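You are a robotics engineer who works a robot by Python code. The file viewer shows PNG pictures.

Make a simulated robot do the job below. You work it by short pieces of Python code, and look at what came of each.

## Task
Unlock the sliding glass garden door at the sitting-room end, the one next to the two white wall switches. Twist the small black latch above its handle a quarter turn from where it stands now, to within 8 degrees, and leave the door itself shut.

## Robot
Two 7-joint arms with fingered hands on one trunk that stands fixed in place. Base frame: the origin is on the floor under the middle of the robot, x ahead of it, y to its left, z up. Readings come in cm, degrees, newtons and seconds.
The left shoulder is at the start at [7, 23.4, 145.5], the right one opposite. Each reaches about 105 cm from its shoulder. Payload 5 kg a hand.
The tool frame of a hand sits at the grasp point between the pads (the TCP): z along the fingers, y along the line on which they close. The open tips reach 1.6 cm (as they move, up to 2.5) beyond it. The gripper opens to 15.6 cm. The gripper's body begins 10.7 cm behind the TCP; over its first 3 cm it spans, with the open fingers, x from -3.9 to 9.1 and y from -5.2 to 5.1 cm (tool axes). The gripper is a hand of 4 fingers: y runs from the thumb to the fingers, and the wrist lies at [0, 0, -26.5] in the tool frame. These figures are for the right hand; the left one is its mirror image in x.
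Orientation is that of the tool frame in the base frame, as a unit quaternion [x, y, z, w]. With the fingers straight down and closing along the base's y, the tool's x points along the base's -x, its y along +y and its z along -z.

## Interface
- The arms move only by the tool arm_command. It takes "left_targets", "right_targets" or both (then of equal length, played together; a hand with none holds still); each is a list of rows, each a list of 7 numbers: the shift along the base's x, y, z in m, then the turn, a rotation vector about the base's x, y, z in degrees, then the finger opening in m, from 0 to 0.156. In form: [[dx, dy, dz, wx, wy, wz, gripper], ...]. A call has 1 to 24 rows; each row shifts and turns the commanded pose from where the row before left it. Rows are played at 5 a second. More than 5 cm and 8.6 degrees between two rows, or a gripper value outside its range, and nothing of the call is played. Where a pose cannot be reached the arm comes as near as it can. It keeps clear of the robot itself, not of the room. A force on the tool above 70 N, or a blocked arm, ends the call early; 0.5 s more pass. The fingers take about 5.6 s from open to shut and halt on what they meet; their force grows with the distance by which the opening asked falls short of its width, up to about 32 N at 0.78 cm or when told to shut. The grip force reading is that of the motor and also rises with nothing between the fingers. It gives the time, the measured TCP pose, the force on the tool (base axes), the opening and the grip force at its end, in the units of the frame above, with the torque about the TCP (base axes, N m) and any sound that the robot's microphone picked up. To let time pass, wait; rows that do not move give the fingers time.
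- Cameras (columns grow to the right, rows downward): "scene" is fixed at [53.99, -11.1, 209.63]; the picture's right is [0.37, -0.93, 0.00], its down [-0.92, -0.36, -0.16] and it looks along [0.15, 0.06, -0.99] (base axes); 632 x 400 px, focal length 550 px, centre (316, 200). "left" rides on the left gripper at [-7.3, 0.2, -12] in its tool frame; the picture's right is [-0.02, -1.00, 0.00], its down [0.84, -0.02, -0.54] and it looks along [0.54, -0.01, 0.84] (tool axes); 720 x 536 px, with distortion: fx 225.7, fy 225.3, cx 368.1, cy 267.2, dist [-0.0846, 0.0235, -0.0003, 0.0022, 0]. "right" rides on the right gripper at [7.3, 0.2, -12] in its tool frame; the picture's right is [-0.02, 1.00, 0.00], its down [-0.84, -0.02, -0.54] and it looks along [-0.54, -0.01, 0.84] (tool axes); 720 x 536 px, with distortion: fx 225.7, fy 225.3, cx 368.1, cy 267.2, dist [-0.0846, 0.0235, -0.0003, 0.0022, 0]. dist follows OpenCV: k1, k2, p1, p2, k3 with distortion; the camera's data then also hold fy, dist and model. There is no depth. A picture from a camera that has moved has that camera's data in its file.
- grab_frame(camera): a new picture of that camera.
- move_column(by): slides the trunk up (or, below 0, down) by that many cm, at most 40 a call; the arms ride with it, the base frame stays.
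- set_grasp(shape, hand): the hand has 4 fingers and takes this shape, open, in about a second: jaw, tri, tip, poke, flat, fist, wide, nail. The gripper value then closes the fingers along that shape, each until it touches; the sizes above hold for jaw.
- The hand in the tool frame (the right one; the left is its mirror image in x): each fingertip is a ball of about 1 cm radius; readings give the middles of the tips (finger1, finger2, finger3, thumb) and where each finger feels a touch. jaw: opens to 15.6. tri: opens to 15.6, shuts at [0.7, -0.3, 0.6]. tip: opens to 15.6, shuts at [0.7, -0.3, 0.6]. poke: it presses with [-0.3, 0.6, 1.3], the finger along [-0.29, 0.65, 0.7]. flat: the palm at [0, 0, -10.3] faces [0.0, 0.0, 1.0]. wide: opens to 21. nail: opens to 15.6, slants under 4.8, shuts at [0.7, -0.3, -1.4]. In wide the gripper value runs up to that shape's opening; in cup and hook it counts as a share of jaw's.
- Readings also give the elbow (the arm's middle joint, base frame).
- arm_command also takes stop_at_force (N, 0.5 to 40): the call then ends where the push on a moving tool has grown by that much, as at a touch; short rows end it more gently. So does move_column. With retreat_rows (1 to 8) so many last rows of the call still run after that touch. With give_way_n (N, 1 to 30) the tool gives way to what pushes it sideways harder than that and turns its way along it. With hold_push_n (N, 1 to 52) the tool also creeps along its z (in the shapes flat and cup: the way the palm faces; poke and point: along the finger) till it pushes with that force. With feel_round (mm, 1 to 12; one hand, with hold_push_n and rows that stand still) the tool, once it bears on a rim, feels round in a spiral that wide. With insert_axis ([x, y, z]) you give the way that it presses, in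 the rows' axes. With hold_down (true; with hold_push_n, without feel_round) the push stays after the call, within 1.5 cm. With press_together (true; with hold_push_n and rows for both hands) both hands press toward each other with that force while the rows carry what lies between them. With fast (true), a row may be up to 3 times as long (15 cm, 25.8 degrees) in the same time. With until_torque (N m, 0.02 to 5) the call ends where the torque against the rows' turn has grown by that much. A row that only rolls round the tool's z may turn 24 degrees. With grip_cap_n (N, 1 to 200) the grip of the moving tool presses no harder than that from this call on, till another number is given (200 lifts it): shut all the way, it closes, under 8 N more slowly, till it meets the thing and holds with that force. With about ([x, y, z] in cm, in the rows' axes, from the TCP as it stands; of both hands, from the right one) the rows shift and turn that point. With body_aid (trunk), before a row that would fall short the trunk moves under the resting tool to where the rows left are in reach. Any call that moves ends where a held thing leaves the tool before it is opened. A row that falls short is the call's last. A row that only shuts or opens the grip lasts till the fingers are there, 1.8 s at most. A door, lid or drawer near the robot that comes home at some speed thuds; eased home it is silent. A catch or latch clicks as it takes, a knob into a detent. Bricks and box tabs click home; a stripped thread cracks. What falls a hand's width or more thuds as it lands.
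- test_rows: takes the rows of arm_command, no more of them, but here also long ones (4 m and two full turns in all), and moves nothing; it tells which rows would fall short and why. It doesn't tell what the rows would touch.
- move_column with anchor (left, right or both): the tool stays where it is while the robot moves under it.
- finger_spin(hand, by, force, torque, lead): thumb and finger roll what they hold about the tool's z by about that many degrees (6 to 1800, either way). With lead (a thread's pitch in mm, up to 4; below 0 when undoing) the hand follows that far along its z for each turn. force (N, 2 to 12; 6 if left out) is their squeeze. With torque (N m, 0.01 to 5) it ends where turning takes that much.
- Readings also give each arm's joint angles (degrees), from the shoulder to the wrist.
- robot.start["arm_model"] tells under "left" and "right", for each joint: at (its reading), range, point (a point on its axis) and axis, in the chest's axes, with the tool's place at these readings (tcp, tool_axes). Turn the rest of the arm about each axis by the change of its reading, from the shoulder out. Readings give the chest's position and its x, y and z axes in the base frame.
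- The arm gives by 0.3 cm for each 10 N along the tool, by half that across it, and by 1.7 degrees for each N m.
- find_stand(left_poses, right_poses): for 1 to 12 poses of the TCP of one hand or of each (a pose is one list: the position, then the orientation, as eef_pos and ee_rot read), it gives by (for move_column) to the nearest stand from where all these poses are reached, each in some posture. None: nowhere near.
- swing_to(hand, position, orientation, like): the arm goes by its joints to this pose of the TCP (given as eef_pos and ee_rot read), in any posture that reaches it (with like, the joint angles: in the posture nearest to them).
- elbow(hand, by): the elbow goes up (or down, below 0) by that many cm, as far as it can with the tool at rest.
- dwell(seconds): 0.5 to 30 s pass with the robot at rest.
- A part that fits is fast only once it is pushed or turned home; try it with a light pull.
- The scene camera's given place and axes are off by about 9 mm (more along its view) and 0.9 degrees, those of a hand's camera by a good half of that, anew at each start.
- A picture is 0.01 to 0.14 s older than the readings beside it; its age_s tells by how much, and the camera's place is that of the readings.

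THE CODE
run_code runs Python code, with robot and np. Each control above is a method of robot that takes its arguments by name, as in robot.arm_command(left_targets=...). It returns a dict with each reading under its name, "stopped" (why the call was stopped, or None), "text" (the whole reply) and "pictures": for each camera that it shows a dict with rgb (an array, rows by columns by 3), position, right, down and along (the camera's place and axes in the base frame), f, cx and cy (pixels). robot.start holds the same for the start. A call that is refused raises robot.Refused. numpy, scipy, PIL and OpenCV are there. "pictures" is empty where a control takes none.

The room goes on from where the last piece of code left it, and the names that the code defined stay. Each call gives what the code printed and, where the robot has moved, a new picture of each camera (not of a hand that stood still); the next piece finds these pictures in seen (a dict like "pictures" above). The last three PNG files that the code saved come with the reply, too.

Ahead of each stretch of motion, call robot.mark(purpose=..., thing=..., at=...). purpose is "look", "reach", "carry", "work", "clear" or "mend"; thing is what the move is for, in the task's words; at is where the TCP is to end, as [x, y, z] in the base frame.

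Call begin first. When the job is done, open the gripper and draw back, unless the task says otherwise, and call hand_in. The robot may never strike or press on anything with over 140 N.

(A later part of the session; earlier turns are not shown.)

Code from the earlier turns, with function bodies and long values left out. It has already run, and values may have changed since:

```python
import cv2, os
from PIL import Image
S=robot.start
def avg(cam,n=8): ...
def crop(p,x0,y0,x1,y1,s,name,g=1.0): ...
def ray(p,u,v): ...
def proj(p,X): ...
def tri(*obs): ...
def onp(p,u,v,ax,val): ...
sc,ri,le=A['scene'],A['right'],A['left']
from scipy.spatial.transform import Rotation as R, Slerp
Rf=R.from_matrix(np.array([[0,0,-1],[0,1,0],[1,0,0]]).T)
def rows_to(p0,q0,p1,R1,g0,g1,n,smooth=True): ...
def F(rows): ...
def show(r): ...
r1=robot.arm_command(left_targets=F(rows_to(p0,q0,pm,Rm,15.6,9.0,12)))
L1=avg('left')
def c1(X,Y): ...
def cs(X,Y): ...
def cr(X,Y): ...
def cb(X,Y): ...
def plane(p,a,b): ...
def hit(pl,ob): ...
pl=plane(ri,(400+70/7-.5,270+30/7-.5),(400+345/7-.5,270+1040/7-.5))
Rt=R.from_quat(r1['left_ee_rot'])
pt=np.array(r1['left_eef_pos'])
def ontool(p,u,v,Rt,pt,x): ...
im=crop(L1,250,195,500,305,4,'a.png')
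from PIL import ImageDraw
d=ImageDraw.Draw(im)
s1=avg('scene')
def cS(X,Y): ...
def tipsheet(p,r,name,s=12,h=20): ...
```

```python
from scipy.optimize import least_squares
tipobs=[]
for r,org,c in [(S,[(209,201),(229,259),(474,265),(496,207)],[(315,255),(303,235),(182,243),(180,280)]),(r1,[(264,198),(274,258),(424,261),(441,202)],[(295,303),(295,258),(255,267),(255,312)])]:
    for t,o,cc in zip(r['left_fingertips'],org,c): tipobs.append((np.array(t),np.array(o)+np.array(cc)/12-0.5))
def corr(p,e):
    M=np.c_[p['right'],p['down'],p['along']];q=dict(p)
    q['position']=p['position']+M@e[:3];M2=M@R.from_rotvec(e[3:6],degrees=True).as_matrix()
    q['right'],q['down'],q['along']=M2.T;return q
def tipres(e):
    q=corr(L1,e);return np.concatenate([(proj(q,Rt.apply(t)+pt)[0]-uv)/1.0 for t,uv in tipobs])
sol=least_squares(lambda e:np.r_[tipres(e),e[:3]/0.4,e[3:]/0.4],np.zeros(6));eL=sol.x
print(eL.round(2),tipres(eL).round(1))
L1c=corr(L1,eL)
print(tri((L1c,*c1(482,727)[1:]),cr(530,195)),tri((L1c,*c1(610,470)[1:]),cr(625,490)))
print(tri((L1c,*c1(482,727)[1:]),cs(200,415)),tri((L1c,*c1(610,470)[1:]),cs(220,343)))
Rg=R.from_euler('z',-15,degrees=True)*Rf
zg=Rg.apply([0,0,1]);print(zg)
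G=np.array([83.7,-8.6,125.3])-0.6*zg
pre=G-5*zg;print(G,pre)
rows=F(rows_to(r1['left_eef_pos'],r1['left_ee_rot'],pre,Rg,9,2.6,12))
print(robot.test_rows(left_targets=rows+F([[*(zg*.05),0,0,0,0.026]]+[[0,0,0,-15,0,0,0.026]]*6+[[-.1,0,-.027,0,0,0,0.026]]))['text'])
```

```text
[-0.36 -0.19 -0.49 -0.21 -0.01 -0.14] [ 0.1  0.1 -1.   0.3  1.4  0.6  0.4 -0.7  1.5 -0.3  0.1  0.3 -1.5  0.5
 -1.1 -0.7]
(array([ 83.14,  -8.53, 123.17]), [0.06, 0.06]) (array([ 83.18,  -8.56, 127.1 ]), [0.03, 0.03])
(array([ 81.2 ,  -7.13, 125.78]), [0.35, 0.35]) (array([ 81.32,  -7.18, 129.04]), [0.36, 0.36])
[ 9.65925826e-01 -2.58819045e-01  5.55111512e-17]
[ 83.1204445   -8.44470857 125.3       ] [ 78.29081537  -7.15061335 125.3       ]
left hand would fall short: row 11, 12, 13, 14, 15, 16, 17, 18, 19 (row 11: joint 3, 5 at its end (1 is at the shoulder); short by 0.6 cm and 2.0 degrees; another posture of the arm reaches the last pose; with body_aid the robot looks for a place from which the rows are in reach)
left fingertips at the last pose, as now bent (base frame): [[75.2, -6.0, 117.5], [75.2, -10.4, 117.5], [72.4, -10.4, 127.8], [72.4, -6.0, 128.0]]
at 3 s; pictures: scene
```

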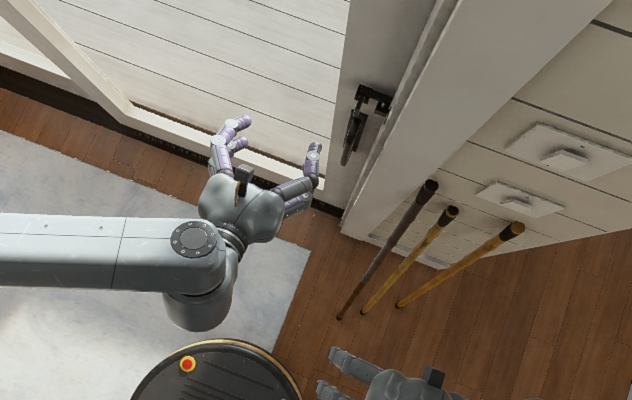

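```python
am=S['arm_model']['left']
def fk(q,r,dz=0):
    T=np.eye(3);t=np.zeros(3);pts=[]
    for i in range(7):
        a=np.array(am['axis'][i]);p=np.array(am['point'][i]);Ri=R.from_rotvec(a/np.linalg.norm(a)*(q[i]-am['at'][i]),degrees=True).as_matrix()
        pts.append(T@p+t)
        t=T@(p-Ri@p)+t;T=T@Ri
    C=np.array(r['chest axes']).T;c=np.array(r['chest position'])+[0,0,dz]
    return C@(T@np.array(am['tcp'])+t)+c,R.from_matrix(C@T@np.array(am['tool_axes']).T),np.array(pts)@C.T+c
q1=np.array(r1['left_joint angles'])
p,Rr,pts=fk(q1,r1);print(p,Rr.as_quat(),pts[3])
def ik(P,Rd,q0,dz=0,w=0.02):
    def f(q):
        p,Rr,_=fk(q,r1,dz);return np.r_[p-P,(Rr*Rd.inv()).as_rotvec(degrees=True),w*(q-q0)]
    return least_squares(f,q0).x
def sim(rows,q,P,Rd,dz=0,pr=True):
    P=np.array(P,float)
    for i,row in enumerate(rows):
        P=P+100*np.array(row[:3]);Rd=R.from_rotvec(row[3:6],degrees=True)*Rd
        q=ik(P,Rd,q,dz)
        if pr and (i>=10 or i%3==0): print(i+1,q.round(0),fk(q,r1,dz)[2][3].round(0))
    return q
full=rows+F([[*(zg*.05),0,0,0,0.026]]+[[0,0,0,-15,0,0,0.026]]*6+[[-.1,0,-.027,0,0,0,0.026]])
for dz in [0,-15,-30]:
    print('dz',dz);q=q1
    for d in np.linspace(0,dz,6): q=ik(pt,Rt,q,d)
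    sim(full,q,pt,Rt,dz)
```

```text
[ 71.85358391   3.08833286 129.6537873 ] [-0.00500109  0.87242801 -0.00709716  0.48866552] [ 35.66813412  42.54790221 152.71481533]
dz 0
1 [ 105.   33. -101.  108. -140.   71.   -4.] [ 37.  40. 153.]
4 [ 102.   32. -103.  108. -152.   68.    2.] [ 38.  39. 151.]
7 [  98.   30. -106.  107. -169.   65.   10.] [ 39.  38. 149.]
10 [  94.   27. -108.  104. -185.   64.   18.] [ 40.  36. 147.]
11 [  92.   26. -109.  103. -189.   64.   20.] [ 40.  36. 146.]
12 [  92.   25. -110.  102. -192.   64.   21.] [ 40.  36. 145.]
13 [  91.   21. -108.   92. -192.   58.   22.] [ 41.  33. 145.]
14 [  85.   21. -105.   92. -200.   60.   36.] [ 41.  33. 142.]
15 [  80.   21. -101.   91. -206.   62.   50.] [ 40.  33. 139.]
16 [  76.   20.  -98.   89. -212.   65.   64.] [ 40.  32. 137.]
17 [  72.   18.  -94.   87. -216.   67.   77.] [ 40.  31. 135.]
18 [  68.   16.  -91.   85. -219.   70.   90.] [ 39.  30. 133.]
19 [  65.   14.  -87.   83. -222.   72.  102.] [ 39.  28. 131.]
20 [  61.   19.  -92.   98. -225.   84.   99.] [ 37.  31. 129.]
dz -15
1 [ 114.   34.  -92.  103. -125.   75.  -16.] [ 35.  40. 143.]
4 [ 112.   34.  -95.  106. -136.   70.  -11.] [ 36.  40. 142.]
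7 [ 108.   33.  -97.  108. -152.   64.   -3.] [ 37.  40. 140.]
10 [ 104.   32.  -99.  107. -168.   61.    4.] [ 38.  39. 138.]
11 [ 103.   31. -100.  107. -172.   60.    6.] [ 38.  39. 137.]
12 [ 102.   31. -100.  107. -175.   60.    8.] [ 38.  38. 137.]
13 [ 101.   26. -100.   97. -175.   55.    8.] [ 39.  36. 136.]
14 [  95.   26.  -96.   97. -183.   56.   22.] [ 40.  36. 133.]
15 [  89.   26.  -92.   97. -191.   59.   36.] [ 40.  36. 130.]
16 [  84.   25.  -88.   97. -197.   62.   49.] [ 40.  35. 127.]
17 [  79.   23.  -84.   96. -203.   65.   62.] [ 40.  34. 125.]
18 [  75.   20.  -80.   94. -207.   68.   75.] [ 40.  33. 122.]
19 [  71.   18.  -77.   93. -211.   71.   87.] [ 40.  31. 120.]
20 [  67.   22.  -80.  109. -214.   82.   85.] [ 38.  34. 118.]
dz -30
1 [ 121.   31.  -85.   90. -114.   80.  -30.] [ 34.  38. 132.]
4 [ 120.   32.  -87.   95. -122.   73.  -25.] [ 34.  39. 131.]
7 [ 117.   33.  -89.  100. -135.   64.  -18.] [ 35.  40. 130.]
10 [ 113.   32.  -91.  102. -150.   58.  -10.] [ 36.  39. 128.]
11 [ 112.   32.  -91.  102. -154.   57.   -8.] [ 36.  39. 127.]
12 [ 111.   32.  -91.  102. -157.   56.   -7.] [ 36.  39. 127.]
13 [ 109.   27.  -92.   92. -157.   51.   -8.] [ 38.  36. 126.]
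14 [ 104.   27.  -87.   94. -166.   53.    7.] [ 39.  37. 123.]
15 [  98.   27.  -83.   95. -174.   56.   22.] [ 39.  36. 121.]
16 [  93.   25.  -78.   96. -181.   59.   36.] [ 40.  35. 118.]
17 [  88.   23.  -75.   95. -188.   62.   49.] [ 41.  34. 115.]
18 [  84.   20.  -71.   95. -193.   66.   62.] [ 41.  33. 113.]
19 [  80.   17.  -67.   93. -198.   69.   74.] [ 41.  31. 111.]
20 [  77.   22.  -70.  111. -200.   82.   73.] [ 40.  33. 109.]
at 3 s; pictures: none, as the robot has not moved
```

```python
def plan(a,b,turn=96):
    Rg=R.from_euler('z',-a,degrees=True)*R.from_euler('y',b,degrees=True)*Rf
    zg=Rg.apply([0,0,1]);G=np.array([83.7,-8.6,125.3])-0.6*zg;pre=G-5*zg
    rows=F(rows_to(r1['left_eef_pos'],r1['left_ee_rot'],pre,Rg,9,2.6,12))
    ze=R.from_euler('x',-turn,degrees=True).apply(zg)
    return Rg,G,rows+F([[*(zg*.05),0,0,0,0.026]]+[[0,0,0,-turn/8,0,0,0.026]]*8+[[*(-.1*ze),0,0,0,0.026]])
for a,b in [(0,0),(5,0),(8,0),(5,5),(8,5),(8,10),(10,5),(12,5)]:
    print(a,b,robot.test_rows(left_targets=plan(a,b)[2])['text'].split('\n')[0])
lo,hi=np.array(am['range']).T
Rcal=R.from_euler('x',-0.0197)
def best(P,Rd,dz,q0):
    P=Rcal.apply(P);Rd=Rcal*Rd
    def f(q):
        p,Rr,_=fk(q,r1,dz);m=np.minimum(q-lo,hi-q)
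        return np.r_[10*(p-P),10*(Rr*Rd.inv()).as_rotvec(degrees=True),0.3*np.maximum(0,15-m),0.005*(q-q0)]
    q=least_squares(f,q0).x;return q.round(0),fk(q,r1,dz)[2][3].round(0),np.minimum(q-lo,hi-q).min().round(0)
for a,b in [(0,0),(8,5),(12,5),(15,0)]:
    Rg,G,_=plan(a,b)
    for dz in [0,-10,-20,-30,-40]:
        print(a,b,dz,best(G,Rg,dz,q1),best(G,R.from_euler('x',-95,degrees=True)*Rg,dz,q1+[0,0,0,0,0,0,80]))
```

```text
0 0 every row is in reach
5 0 every row is in reach
8 0 every row is in reach
5 5 every row is in reach
8 5 every row is in reach
8 10 left hand would fall short: row 17, 18, 19, 20, 21, 22 (row 17: joint 3, 5 at its end (1 is at the shoulder); short by 0.2 cm and 3.0 degrees; another posture of the arm reaches the last pose; with body_aid the robot looks for a place from which the rows are in reach)
10 5 left hand would fall short: row 16, 17, 18, 19, 20 (row 16: joint 3, 5 at its end (1 is at the shoulder); short by 0.2 cm and 3.0 degrees; another posture of the arm reaches the last pose; with body_aid the robot looks for a place from which the rows are in reach)
12 5 left hand would fall short: row 15, 16, 17, 18, 19, 20, 21 (row 15: joint 3, 5 at its end (1 is at the shoulder); short by 0.3 cm and 9.0 degrees; another posture of the arm reaches the last pose; with body_aid the robot looks for a place from which the rows are in reach)
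0 0 0 (array([ 114.,   -8., -140.,   83., -158.,   70.,   48.]), array([ 39.,  16., 157.]), np.float64(6.0)) (array([ 114.,   -8., -140.,   83., -158.,   70.,  143.]), array([ 39.,  16., 157.]), np.float64(6.0))
0 0 -10 (array([ 124.,   -2., -135.,   88., -152.,   67.,   41.]), array([ 37.,  20., 153.]), np.float64(12.0)) (array([ 124.,   -2., -135.,   88., -152.,   67.,  136.]), array([ 37.,  20., 153.]), np.float64(12.0))
0 0 -20 (array([ 129.,    6., -126.,   90., -149.,   64.,   27.]), array([ 35.,  24., 146.]), np.float64(15.0)) (array([ 129.,    6., -126.,   90., -149.,   64.,  122.]), array([ 35.,  24., 146.]), np.float64(15.0))
0 0 -30 (array([ 125.,   16., -109.,   88., -149.,   65.,    7.]), array([ 36.,  30., 134.]), np.float64(15.0)) (array([ 125.,   16., -109.,   88., -149.,   65.,  102.]), array([ 36.,  30., 134.]), np.float64(15.0))
0 0 -40 (array([ 120.,   19.,  -92.,   82., -148.,   66.,  -11.]), array([ 37.,  31., 123.]), np.float64(16.0)) (array([ 118.,   19.,  -90.,   82., -149.,   66.,   83.]), array([ 37.,  32., 122.]), np.float64(15.0))
8 5 0 (array([ 118.,   -3., -141.,   89., -162.,   60.,   50.]), array([ 39.,  19., 160.]), np.float64(2.0)) (array([ 112.,  -11., -146.,   83., -166.,   76.,  151.]), array([ 40.,  15., 156.]), np.float64(-2.0))
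8 5 -10 (array([ 128.,    3., -135.,   93., -155.,   56.,   41.]), array([ 36.,  23., 155.]), np.float64(9.0)) (array([ 125.,   -8., -143.,   89., -161.,   71.,  148.]), array([ 37.,  16., 153.]), np.float64(3.0))
8 5 -20 (array([ 130.,   13., -125.,   93., -149.,   53.,   23.]), array([ 35.,  29., 147.]), np.float64(15.0)) (array([ 134.,   -2., -138.,   92., -156.,   65.,  141.]), array([ 34.,  20., 148.]), np.float64(8.0))
8 5 -30 (array([ 114.,   25.,  -94.,   90., -149.,   58.,   -9.]), array([ 37.,  35., 129.]), np.float64(15.0)) (array([ 141.,    3., -133.,   91., -150.,   58.,  131.]), array([ 31.,  23., 142.]), np.float64(14.0))
8 5 -40 (array([ 119.,   24.,  -90.,   82., -138.,   57.,  -20.]), array([ 36.,  34., 122.]), np.float64(26.0)) (array([ 136.,   15., -115.,   86., -149.,   56.,  107.]), array([ 32.,  30., 129.]), np.float64(15.0))
12 5 0 (array([ 119.,   -2., -143.,   91., -167.,   58.,   53.]), array([ 39.,  20., 160.]), np.float64(-3.0)) (array([ 110.,  -13., -148.,   81., -168.,   79.,  153.]), array([ 40.,  14., 154.]), np.float64(-4.0))
12 5 -10 (array([ 128.,    5., -137.,   95., -160.,   52.,   44.]), array([ 36.,  24., 156.]), np.float64(4.0)) (array([ 123.,  -10., -144.,   88., -163.,   75.,  150.]), array([ 37.,  15., 152.]), np.float64(1.0))
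12 5 -20 (array([ 136.,   10., -132.,   94., -150.,   46.,   32.]), array([ 33.,  27., 149.]), np.float64(14.0)) (array([ 134.,   -6., -140.,   91., -158.,   68.,  145.]), array([ 34.,  18., 148.]), np.float64(6.0))
12 5 -30 (array([ 114.,   28.,  -94.,   91., -148.,   53.,  -11.]), array([ 37.,  37., 128.]), np.float64(16.0)) (array([ 141.,    0., -135.,   91., -153.,   61.,  136.]), array([ 31.,  21., 141.]), np.float64(11.0))
12 5 -40 (array([ 119.,   26.,  -90.,   83., -136.,   52.,  -22.]), array([ 36.,  36., 121.]), np.float64(28.0)) (array([ 143.,    8., -127.,   87., -149.,   56.,  121.]), array([ 30.,  25., 133.]), np.float64(15.0))
15 0 0 (array([ 119.,   -7., -149.,   91., -172.,   62.,   64.]), array([ 38.,  17., 160.]), np.float64(-8.0)) (array([ 106.,  -14., -146.,   76., -166.,   84.,  149.]), array([ 40.,  13., 152.]), np.float64(-2.0))
15 0 -10 (array([ 129.,    1., -142.,   96., -169.,   56.,   55.]), array([ 36.,  22., 156.]), np.float64(-5.0)) (array([ 119.,  -11., -142.,   84., -161.,   80.,  147.]), array([ 38.,  15., 150.]), np.float64(3.0))
15 0 -20 (array([ 136.,    9., -135.,   97., -162.,   49.,   43.]), array([ 33.,  26., 149.]), np.float64(2.0)) (array([ 131.,   -8., -139.,   87., -156.,   74.,  142.]), array([ 35.,  17., 146.]), np.float64(8.0))
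15 0 -30 (array([ 143.,   12., -132.,   93., -150.,   40.,   31.]), array([ 30.,  28., 142.]), np.float64(14.0)) (array([ 139.,   -2., -134.,   87., -151.,   68.,  134.]), array([ 32.,  19., 140.]), np.float64(13.0))
15 0 -40 (array([ 118.,   28.,  -91.,   87., -144.,   47.,  -17.]), array([ 36.,  37., 121.]), np.float64(20.0)) (array([ 141.,    5., -126.,   84., -149.,   63.,  120.]), array([ 31.,  24., 132.]), np.float64(15.0))
at 3 s; pictures: scene
```

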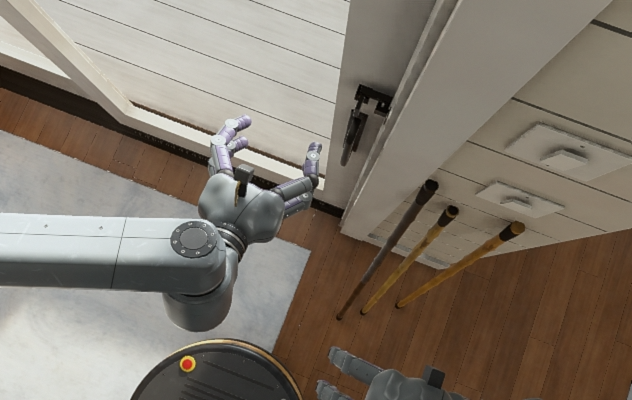

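```python
robot.mark(purpose='reach',thing='small black latch above the door handle',at=[83.1,-8.5,125.3])
r2=robot.move_column(by=-32,anchor='left')
print(r2['text'])
r1_=r1
def plan(r,a,b,turn=96):
    Rg=R.from_euler('z',-a,degrees=True)*R.from_euler('y',b,degrees=True)*Rf
    zg=Rg.apply([0,0,1]);G=np.array([83.7,-8.5,125.3])-0.6*zg;pre=G-5*zg
    rows=F(rows_to(r['left_eef_pos'],r['left_ee_rot'],pre,Rg,9,2.4,12))
    ze=R.from_euler('x',-turn,degrees=True).apply(zg)
    return Rg,G,rows+F([[*(zg*.05),0,0,0,0.026]]+[[0,0,0,-turn/8,0,0,0.026]]*8+[[*(-.1*ze),0,0,0,0.026]])
for a,b in [(10,0),(12,0),(12,3),(15,0),(15,3),(18,3)]:
    print(a,b,robot.test_rows(left_targets=plan(r2,a,b)[2])['text'].split('\n')[0])
```

```text
time_s: 8.3
left_eef_pos: [71.94, 0.6, 130.11]
left_ee_rot: [0.0, 0.872, 0.002, 0.489]
left_contact_force: [0.2, -1.0, -0.9]
left_wrist_torque: [0.01, 0.01, -0.01]
left_opening: 9.02
left_finger_force: 0.1
left_shape: jaw
left_fingertips: [[-2.15, 5.31, 0.69], [2.2, 5.41, 0.62], [2.24, -5.38, 0.75], [-2.2, -5.39, 0.68]]
left_joint angles: [123.0, 33.8, -84.3, 90.2, -111.1, 81.1, -32.2]
left_elbow: [33.02, 40.32, 130.73]
right_eef_pos: [45.78, -26.56, 106.07]
right_ee_rot: [-0.004, 1.0, 0.002, -0.002]
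right_contact_force: [-0.3, 0.1, 0.3]
right_wrist_torque: [-0.01, -0.02, 0.02]
right_opening: 15.59
right_finger_force: 0.1
right_shape: jaw
right_fingertips: [[2.22, 8.69, 0.63], [-2.15, 8.7, 0.58], [-2.2, -8.62, 0.6], [2.19, -8.75, 0.57]]
right_joint angles: [-3.8, 131.3, 16.5, 116.0, -48.9, 81.8, 119.9]
right_elbow: [12.0, -49.11, 137.47]
trunk travel left (down, up): [-52.1, 41.9]
chest position: [-0.16, -2.22, 113.76]
chest axes: [[1.0, 0.0, 0.0], [0.0, 0.9998, 0.0198], [0.0, -0.0198, 0.9998]]
10 0 every row is in reach
12 0 every row is in reach
12 3 every row is in reach
15 0 every row is in reach
15 3 every row is in reach
18 3 every row is in reach
at 8 s; pictures: scene, right
```

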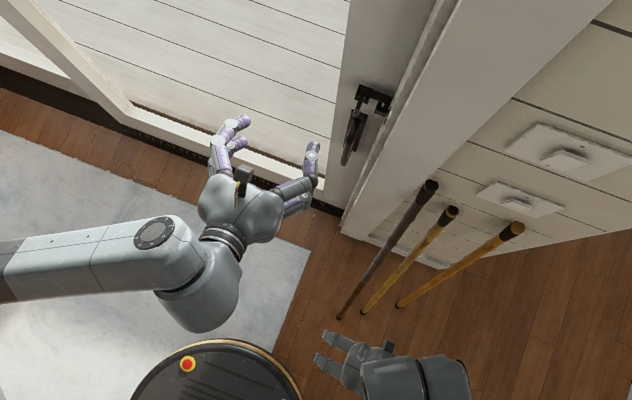

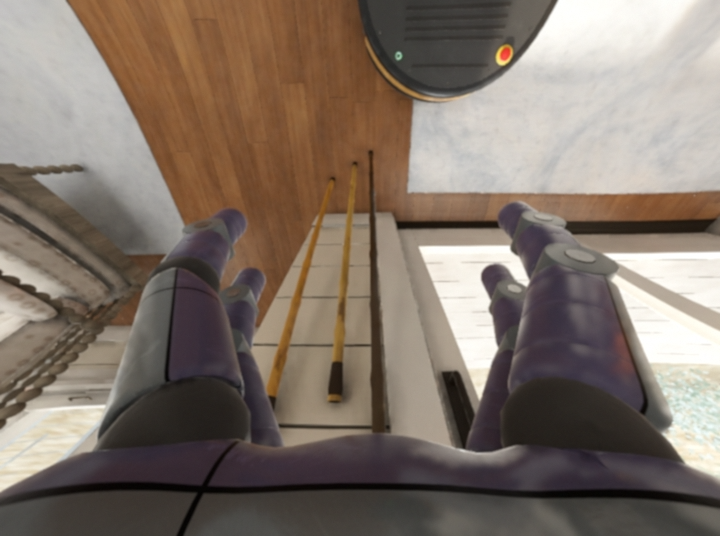

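```python
Rg,G,_=plan(r2,14,2);zg=Rg.apply([0,0,1]);pre=G-5.3*zg
robot.mark(purpose='reach',thing='small black latch above the door handle',at=[float(x) for x in G])
r3=robot.arm_command(left_targets=F(rows_to(r2['left_eef_pos'],r2['left_ee_rot'],pre,Rg,9,2.4,13)))
show(r3)
L2=avg('left');L2c=corr(L2,eL)
print(proj(L2c,[[83.15,-8.55,123.17],[83.15,-8.55,127.1]]))
u,v=proj(L2c,[84,-9,125.4])[0].astype(int)
o2=(u-60,v-60);print(o2)
crop(L2,u-60,v-60,u+60,v+60,9,'a.png',0.6)
s2=avg('scene');crop(s2,250,70,420,230,6,'b.png',0.8)
```

```text
stopped: None
time_s: 12.0
left_eef_pos: [78.13, -6.99, 125.19]
left_ee_rot: [0.088, 0.714, -0.086, 0.689]
left_contact_force: [-0.8, -0.1, 0.5]
left_wrist_torque: [0.02, 0.0, 0.0]
left_opening: 2.27
left_finger_force: 0.1
left_shape: jaw
left_fingertips: [[-2.16, 2.23, 0.6], [2.18, 2.17, 0.63], [2.21, -2.1, 0.6], [-2.23, -2.11, 0.7]]
left_joint angles: [113.8, 35.2, -91.6, 102.9, -151.0, 55.2, -9.0]
left_elbow: [34.9, 41.0, 125.77]
left joints allow a turn about the tool's z of: [220.0, -210.0]
trunk travel left (down, up): [-52.1, 41.9]
chest position: [-0.14, -2.2, 113.73]
chest axes: [[1.0, 0.0, -0.0002], [0.0, 0.9998, 0.0196], [0.0002, -0.0196, 0.9998]]
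[[375.62925478 246.57407712]
 [377.87449928 203.37936622]]
(np.int64(319), np.int64(158))
at 12 s; pictures: scene, left, a.png, b.png
```

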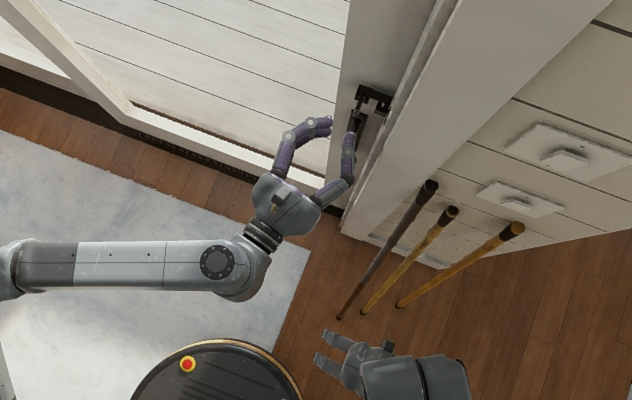

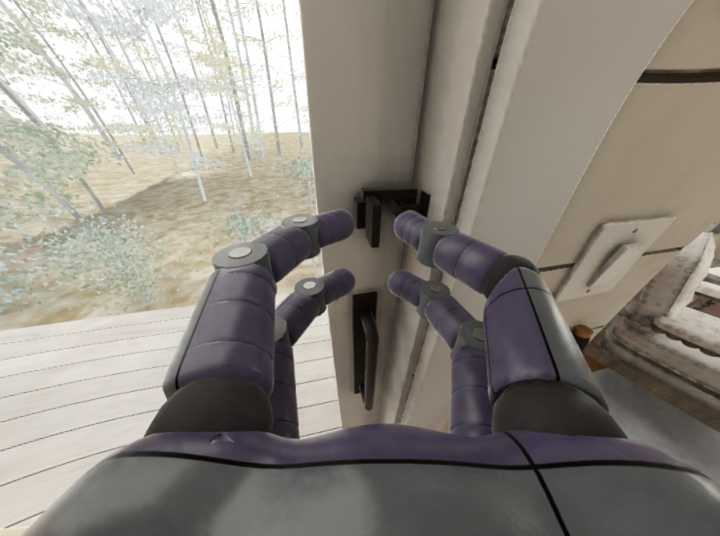

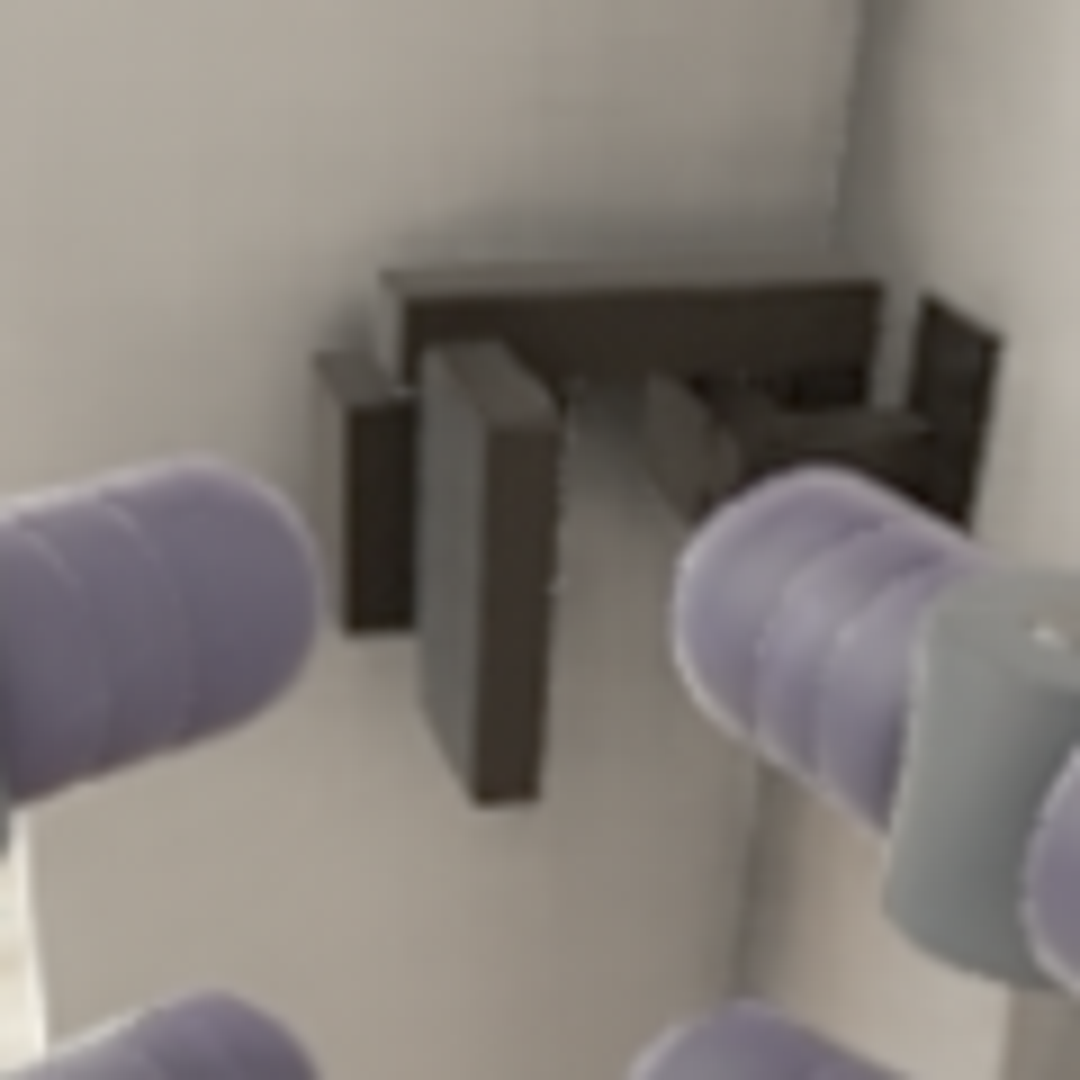

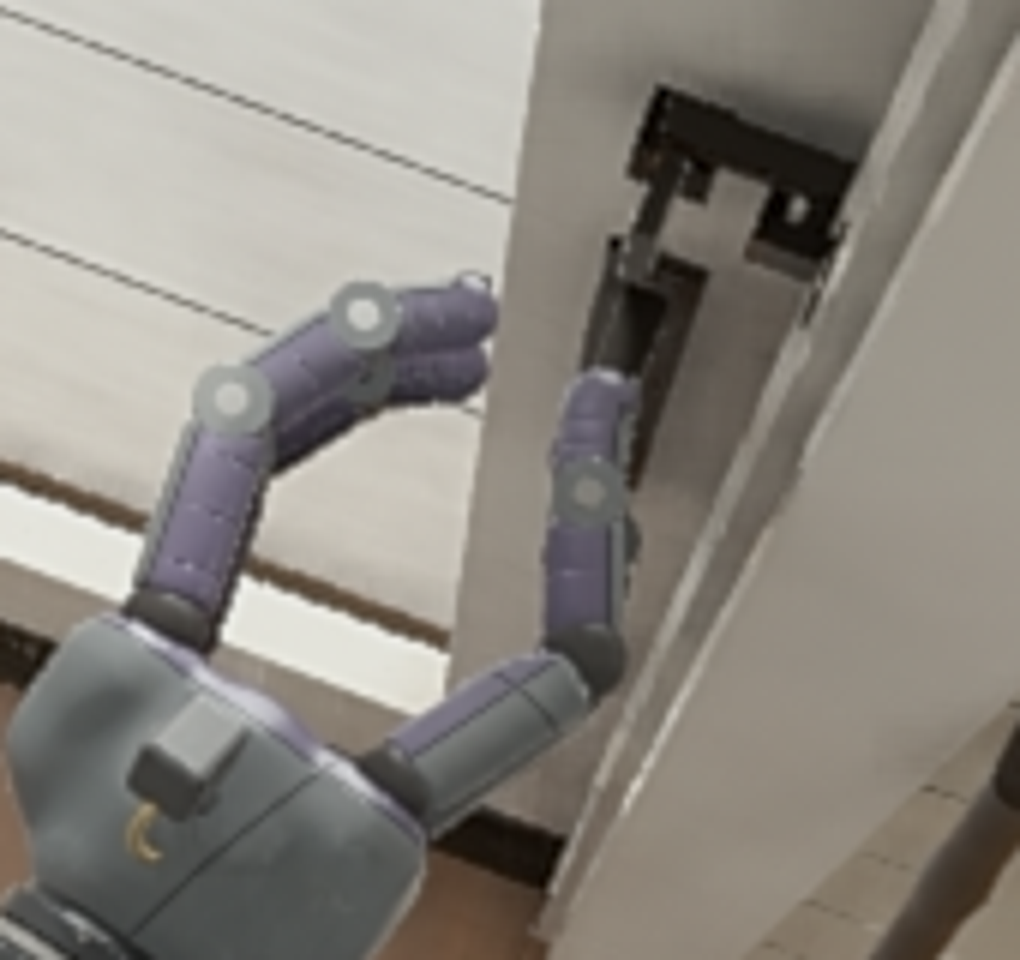

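```python
def k1(X,Y): return (L1c,402+X/10-0.5,132+Y/10-0.5)
def k2(X,Y): return (L2c,o2[0]+X/9-0.5,o2[1]+Y/9-0.5)
def kb(X,Y): return (L1c,420+X/5-0.5,100+Y/5-0.5)
PT={}
for nm,a,b in [('fin FBL',k1(453,728),k2(474,805)),('fin FBR',k1(510,728),k2(540,801)),('fin FTL',k1(582,470),k2(488,425)),('fin FTR',k1(638,472),k2(560,420)),
 ('fin backTL',k1(535,325),k2(425,345)),('fin backBL',k1(425,590),k2(418,700)),
 ('blk FBL',k1(381,522),k2(346,637)),('blk FTL',k1(447,347),k2(350,405)),('blk backTL',k1(422,243),k2(313,352)),
 ('hook backTL',k1(512,203),k2(380,270)),('hook FTL',k1(528,268),k2(405,298)),('hook FTR',k1(992,293),k2(885,281)),
 ('kplate FT',kb(446,372),k2(1001,338)),('kplate BT',kb(428,322),k2(925,290)),('keeper FTL',k1(795,462),k2(742,445)),
 ('hplate TL',k1(165,908),(L2c,351.5,294.5)),('hplate TR',k1(360,915),(L2c,377,291.5))]:
    PT[nm]=tri(a,b)[0];print(nm,tri(a,b))
Rt3=R.from_quat(r3['left_ee_rot']);pt3=np.array(r3['left_eef_pos'])
def cS2(X,Y): return (s2,250+X/6-0.5,70+Y/6-0.5)
for nm,(X,Y),x in [('Ltip',(467,310),-2.2),('Ldist',(364,315),-3.1),('Lmid',(231,400),-3.2),('Rtip',(600,400),-2.2),('Rdist',(588,490),-3.1),('Rmid',(585,660),-2.2)]:
    print(nm,ontool(*cS2(X,Y),Rt3,pt3,x))
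for nm,a,b,c in [('corner',(433,0),(414,180),(400,245)),('l1',(500,0),(455,200),(600,325)),('l2',(512,0),(463,205),(600,400)),('l3',(552,0),(478,205),(600,510))]:
    print(nm,hit(plane(L2c,a,b),kb(*c)))
crop(L2,390,0,590,220,5,'a.png',1.2)
print(pre,pt3,(Rt3*Rg.inv()).as_rotvec(degrees=True))
```

```text
fin FBL (array([ 83.13,  -8.17, 123.21]), [0.04, 0.04])
fin FBR (array([ 83.26,  -8.89, 123.1 ]), [0.05, 0.05])
fin FTL (array([ 83.17,  -8.21, 127.03]), [0.07, 0.07])
fin FTR (array([ 83.23,  -8.85, 127.  ]), [0.03, 0.03])
fin backTL (array([ 85.24,  -8.09, 127.09]), [0.03, 0.03])
fin backBL (array([ 85.1 ,  -8.07, 123.37]), [0.03, 0.03])
blk FBL (array([ 85.57,  -7.41, 123.94]), [0.05, 0.05])
blk FTL (array([ 85.69,  -7.46, 126.38]), [0.02, 0.02])
blk backTL (array([ 87.36,  -7.41, 126.39]), [0.03, 0.03])
hook backTL (array([ 86.79,  -8.  , 127.38]), [0.03, 0.03])
hook FTL (array([ 85.74,  -8.  , 127.39]), [0.02, 0.02])
hook FTR (array([ 85.89, -13.13, 127.31]), [0.03, 0.03])
kplate FT (array([ 83.96, -13.47, 127.3 ]), [0.03, 0.03])
kplate BT (array([ 85.35, -13.36, 127.38]), [0.08, 0.08])
keeper FTL (array([ 84.39, -11.1 , 126.21]), [0.04, 0.04])
hplate TL (array([ 87.02,  -7.02, 114.42]), [0.07, 0.07])
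hplate TR (array([ 87.51, -10.41, 113.81]), [0.02, 0.02])
Ltip [-2.2   3.67 -0.51]
Ldist [-3.1   5.57 -2.44]
Lmid [-3.2   6.97 -6.29]
Rtip [-2.2  -0.51 -0.48]
Rdist [-3.1  -1.73 -2.88]
Rmid [-2.2  -4.13 -6.33]
corner [ 88.7  -14.06 126.78]
l1 [ 84.85 -16.71 127.97]
l2 [ 83.1  -16.38 127.58]
l3 [ 80.33 -15.56 127.39]
[ 77.97874257  -7.07353031 125.50590703] [ 78.13  -6.99 125.19] [-0.07837475  0.05130329 -0.1378978 ]
at 12 s; pictures: a.png
```

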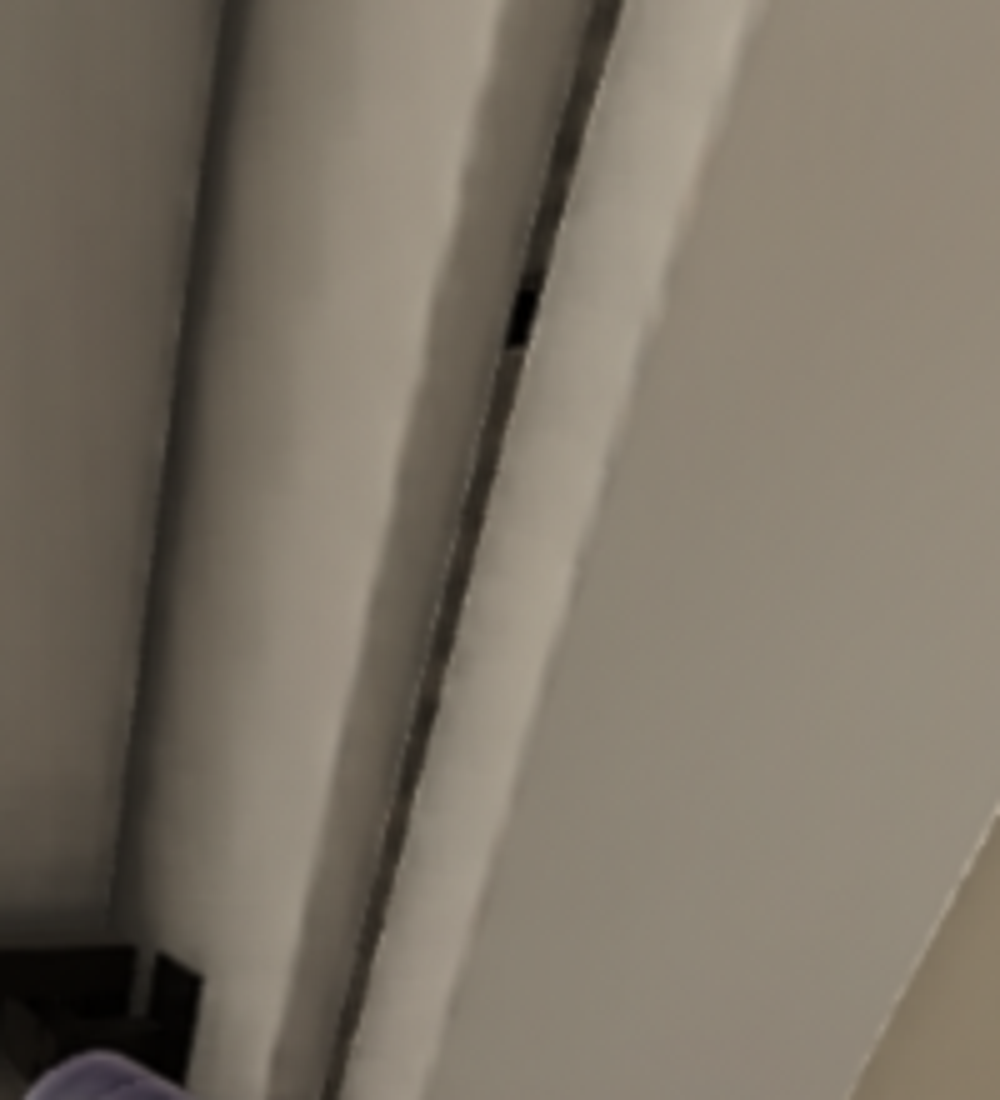

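```python
def crop2(p,x0,y0,x1,y1,s,name,lo=5,hi=80):
    a=np.asarray(p['rgb'])[y0:y1,x0:x1].astype(np.float32)
    a=cv2.resize(a,None,fx=s,fy=s,interpolation=cv2.INTER_CUBIC)
    a=255*np.clip((a-lo)/(hi-lo),0,1)**0.7
    im=Image.fromarray(a.astype(np.uint8));im.save(name);return im
crop2(L1,462,150,514,208,18,'a.png');crop2(L2,382,183,436,227,18,'b.png');crop2(sc,350,80,396,122,22,'c.png',0,110)
for x in [84.2,84.5,84.8,85.1]:
    print(x,[onp(*k1(*a),0,x) for a in [(795,462),(738,575),(975,465),(915,580)]])
print([onp(*kb(*a),1,-13.4) for a in [(428,322),(446,372),(338,525),(320,478)]])
```

```text
84.2 [array([ 84.2 , -11.03, 126.39]), array([ 84.2 , -11.13, 124.74]), array([ 84.2 , -12.97, 126.48]), array([ 84.2 , -13.17, 124.81])]
84.5 [array([ 84.5 , -11.22, 126.12]), array([ 84.5 , -11.32, 124.45]), array([ 84.5 , -13.19, 126.22]), array([ 84.5 , -13.39, 124.51])]
84.8 [array([ 84.8 , -11.41, 125.85]), array([ 84.8 , -11.52, 124.15]), array([ 84.8 , -13.41, 125.95]), array([ 84.8 , -13.62, 124.22])]
85.1 [array([ 85.1 , -11.6 , 125.59]), array([ 85.1 , -11.71, 123.86]), array([ 85.1 , -13.63, 125.69]), array([ 85.1 , -13.85, 123.93])]
[array([ 85.27, -13.4 , 127.44]), array([ 83.82, -13.4 , 127.42]), array([ 83.8 , -13.4 , 122.75]), array([ 85.44, -13.4 , 122.59])]
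at 12 s; pictures: a.png, b.png, c.png
```

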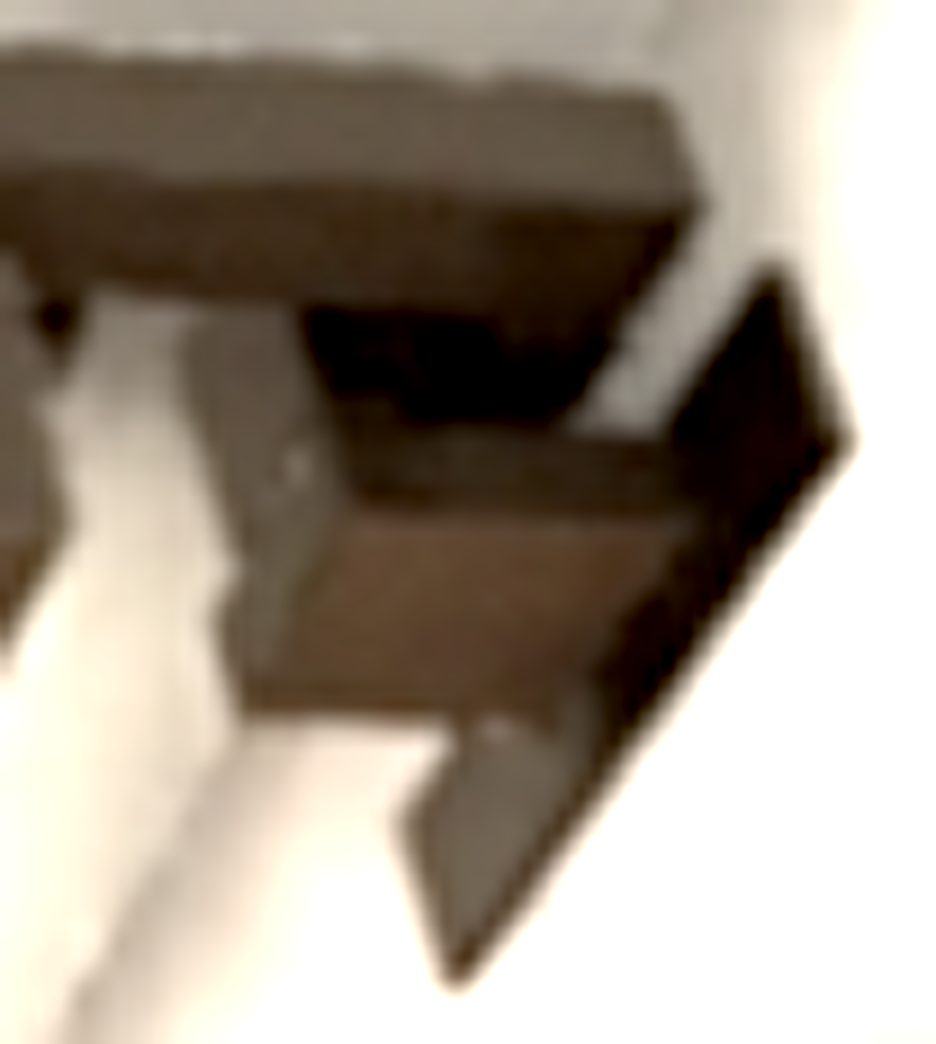

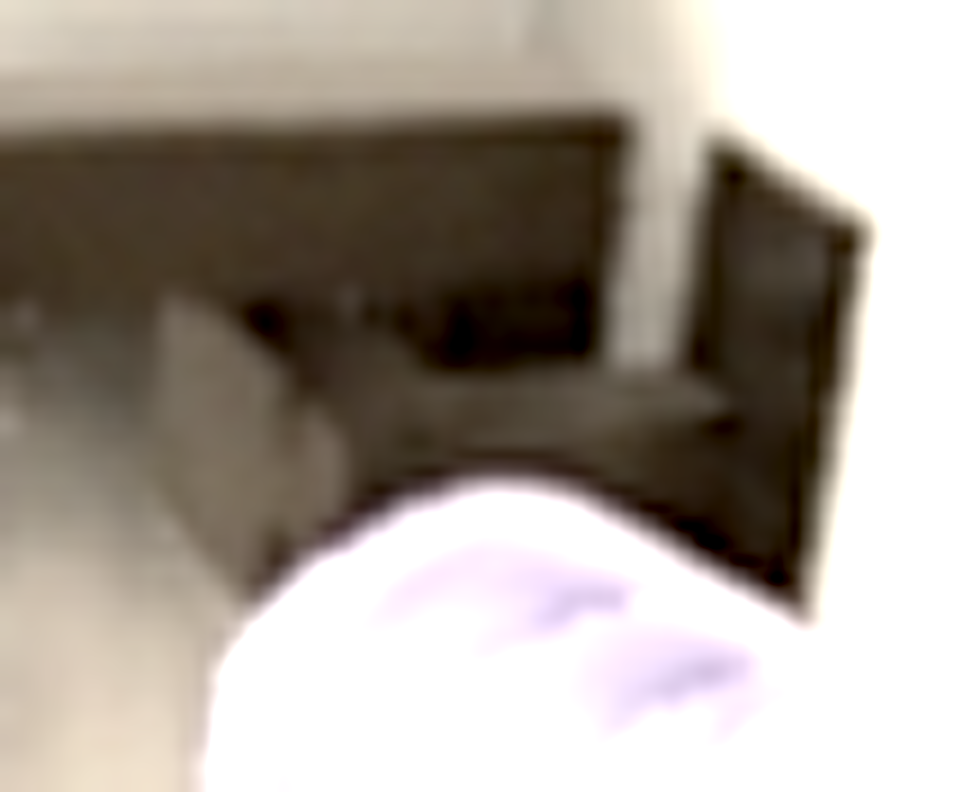

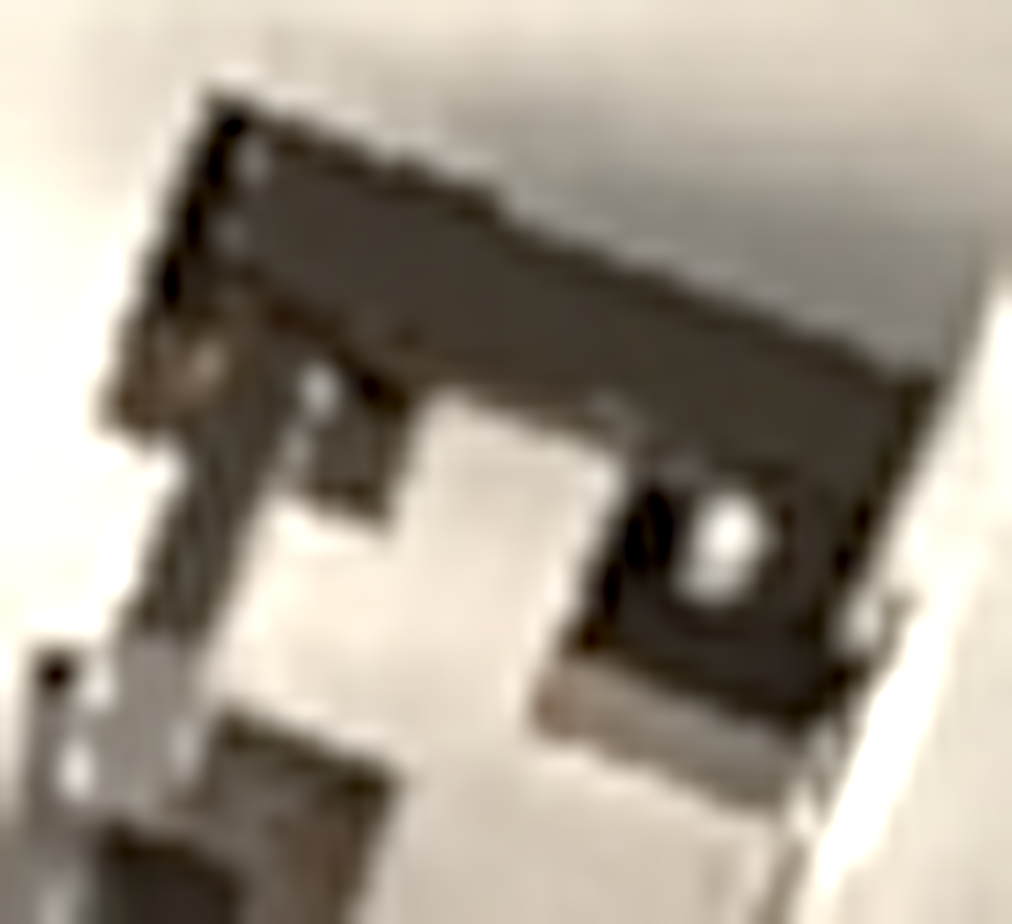

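```python
AX=np.array([0,-8.52,125.12])
boxes={'keeper':([84.5,-13.3,124.45],[87,-11.2,126.15]),'plate':([83.85,-13.5,122.7],[85.4,-13.15,127.4]),'jamb':([80.6,-30,0],[90,-13.45,200]),'casing':([78.8,-30,0],[90,-14,200])}
def dbox(P,b):
    lo_,hi_=map(np.array,b);return np.linalg.norm(np.maximum(0,np.maximum(lo_-P,P-hi_)),axis=1)
def fingers(h):
    k=(h-1.33)/(2.1-1.33)
    J=np.array([[h,0.6],[3.0+.65*k,-1.45],[5.1+.45*k,-5.1],[3.5,-10.5]]);rad=[1,1.05,1.25,1.3];P=[];Rr=[]
    for sx in(-1,1):
        for sy in(-1,1):
            for i in range(3):
                for t in np.linspace(0,1,8):
                    y,z=J[i]*(1-t)+J[i+1]*t;P.append([2.2*sx,y*sy,z]);Rr.append(rad[i]*(1-t)+rad[i+1]*t)
    return np.array(P),np.array(Rr)
def pose(a,b,xc):
    Rg=R.from_euler('z',-a,degrees=True)*R.from_euler('y',b,degrees=True)*Rf
    return Rg,AX+[xc,0,0]-0.6*Rg.apply([0,0,1])
for a,b,xc in [(14,2,83.7),(12,3,83.7),(10,4,83.7),(8,4,83.7),(10,5,83.75),(10,6,83.8)]:
    Rg_,G_=pose(a,b,xc);P,rr=fingers(1.33);W=Rg_.apply(P)+G_;out={}
    for nm,bx in boxes.items():
        c=[(round(float((dbox(R.from_euler('x',-f,degrees=True).apply(W-AX)+AX,bx)-rr).min()),2),f) for f in range(0,91,3)]
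        out[nm]=min(c)
        if nm=='keeper': out['kend']=c[-1][0]
    P2,rr=fingers(2.1);W2=Rg_.apply(P2)+G_
    print(a,b,xc,out,'open',min(round(float((dbox(W2,bx)-rr).min()),2) for bx in boxes.values()),'tipx',W[::24,0].round(2))
```

```text
14 2 83.7 {'keeper': (-0.03, 90), 'kend': -0.03, 'plate': (1.16, 57), 'jamb': (0.56, 36), 'casing': (0.64, 33)} open 0.67 tipx [83.45 84.1  83.3  83.95]
12 3 83.7 {'keeper': (0.03, 90), 'kend': 0.03, 'plate': (1.16, 57), 'jamb': (0.49, 36), 'casing': (0.51, 27)} open 0.44 tipx [83.54 84.09 83.31 83.86]
10 4 83.7 {'keeper': (0.09, 90), 'kend': 0.09, 'plate': (1.15, 60), 'jamb': (0.42, 33), 'casing': (0.36, 24)} open 0.19 tipx [83.62 84.08 83.32 83.78]
8 4 83.7 {'keeper': (0.13, 90), 'kend': 0.13, 'plate': (1.14, 57), 'jamb': (0.27, 33), 'casing': (0.15, 24)} open -0.02 tipx [83.67 84.04 83.36 83.73]
10 5 83.75 {'keeper': (0.09, 90), 'kend': 0.09, 'plate': (1.16, 57), 'jamb': (0.45, 30), 'casing': (0.39, 24)} open 0.16 tipx [83.71 84.17 83.33 83.79]
10 6 83.8 {'keeper': (0.09, 90), 'kend': 0.09, 'plate': (1.16, 57), 'jamb': (0.47, 30), 'casing': (0.42, 24)} open 0.14 tipx [83.8  84.26 83.34 83.8 ]
at 12 s; pictures: none, as the robot has not moved
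```

```python
Rg,G=pose(12,4.5,83.72)
rows=F(rows_to(r3['left_eef_pos'],r3['left_ee_rot'],G,Rg,1.8,1.8,11))
ze=R.from_euler('x',-95,degrees=True).apply(Rg.apply([0,0,1]))
t=robot.test_rows(left_targets=rows+F([[0,0,0,-12,0,0,0.018]]*8+[[*(-.12*ze),0,0,0,0.018]]))['text'].split('\n')[0];print(t)
if t.startswith('every'):
    robot.mark(purpose='reach',thing='small black latch above the door handle',at=[float(x) for x in G])
    r4=robot.arm_command(left_targets=rows,stop_at_force=5)
    show(r4);print(G)
    L3=avg('left');L3c=corr(L3,eL)
    def overlay(p,pc,x0,y0,x1,y1,s,name,pts,g=0.6):
        im=crop(p,x0,y0,x1,y1,s,name,g);d=ImageDraw.Draw(im)
        for u,v in proj(pc,pts):
            x,y=(u+.5-x0)*s,(v+.5-y0)*s; d.ellipse([x-3,y-3,x+3,y+3],fill='red')
        im.save(name)
    overlay(L3,L3c,300,180,460,320,7,'a.png',list(PT.values()))
    s3=avg('scene');crop(s3,310,70,410,170,10,'b.png',0.7)
```

```text
every row is in reach
stopped: None
time_s: 14.8
left_eef_pos: [83.08, -8.35, 125.19]
left_ee_rot: [0.076, 0.73, -0.073, 0.676]
left_contact_force: [0.2, 0.3, -1.0]
left_wrist_torque: [0.01, -0.01, 0.0]
left_opening: 1.85
left_finger_force: 0.1
left_shape: jaw
left_fingertips: [[-2.16, 1.8, 0.58], [2.14, 1.75, 0.58], [2.32, -1.9, 0.59], [-2.18, -1.86, 0.59]]
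left_joint angles: [112.5, 28.4, -91.3, 91.0, -147.9, 53.2, -13.1]
left_elbow: [37.1, 37.11, 125.91]
left joints allow a turn about the tool's z of: [210.0, -210.0]
trunk travel left (down, up): [-52.1, 41.9]
chest position: [-0.14, -2.21, 113.73]
chest axes: [[1.0, 0.0, -0.0001], [0.0, 0.9998, 0.0198], [0.0001, -0.0198, 0.9998]]
[ 83.13492062  -8.39563754 125.16707546]
at 15 s; pictures: scene, left, a.png, b.png
```

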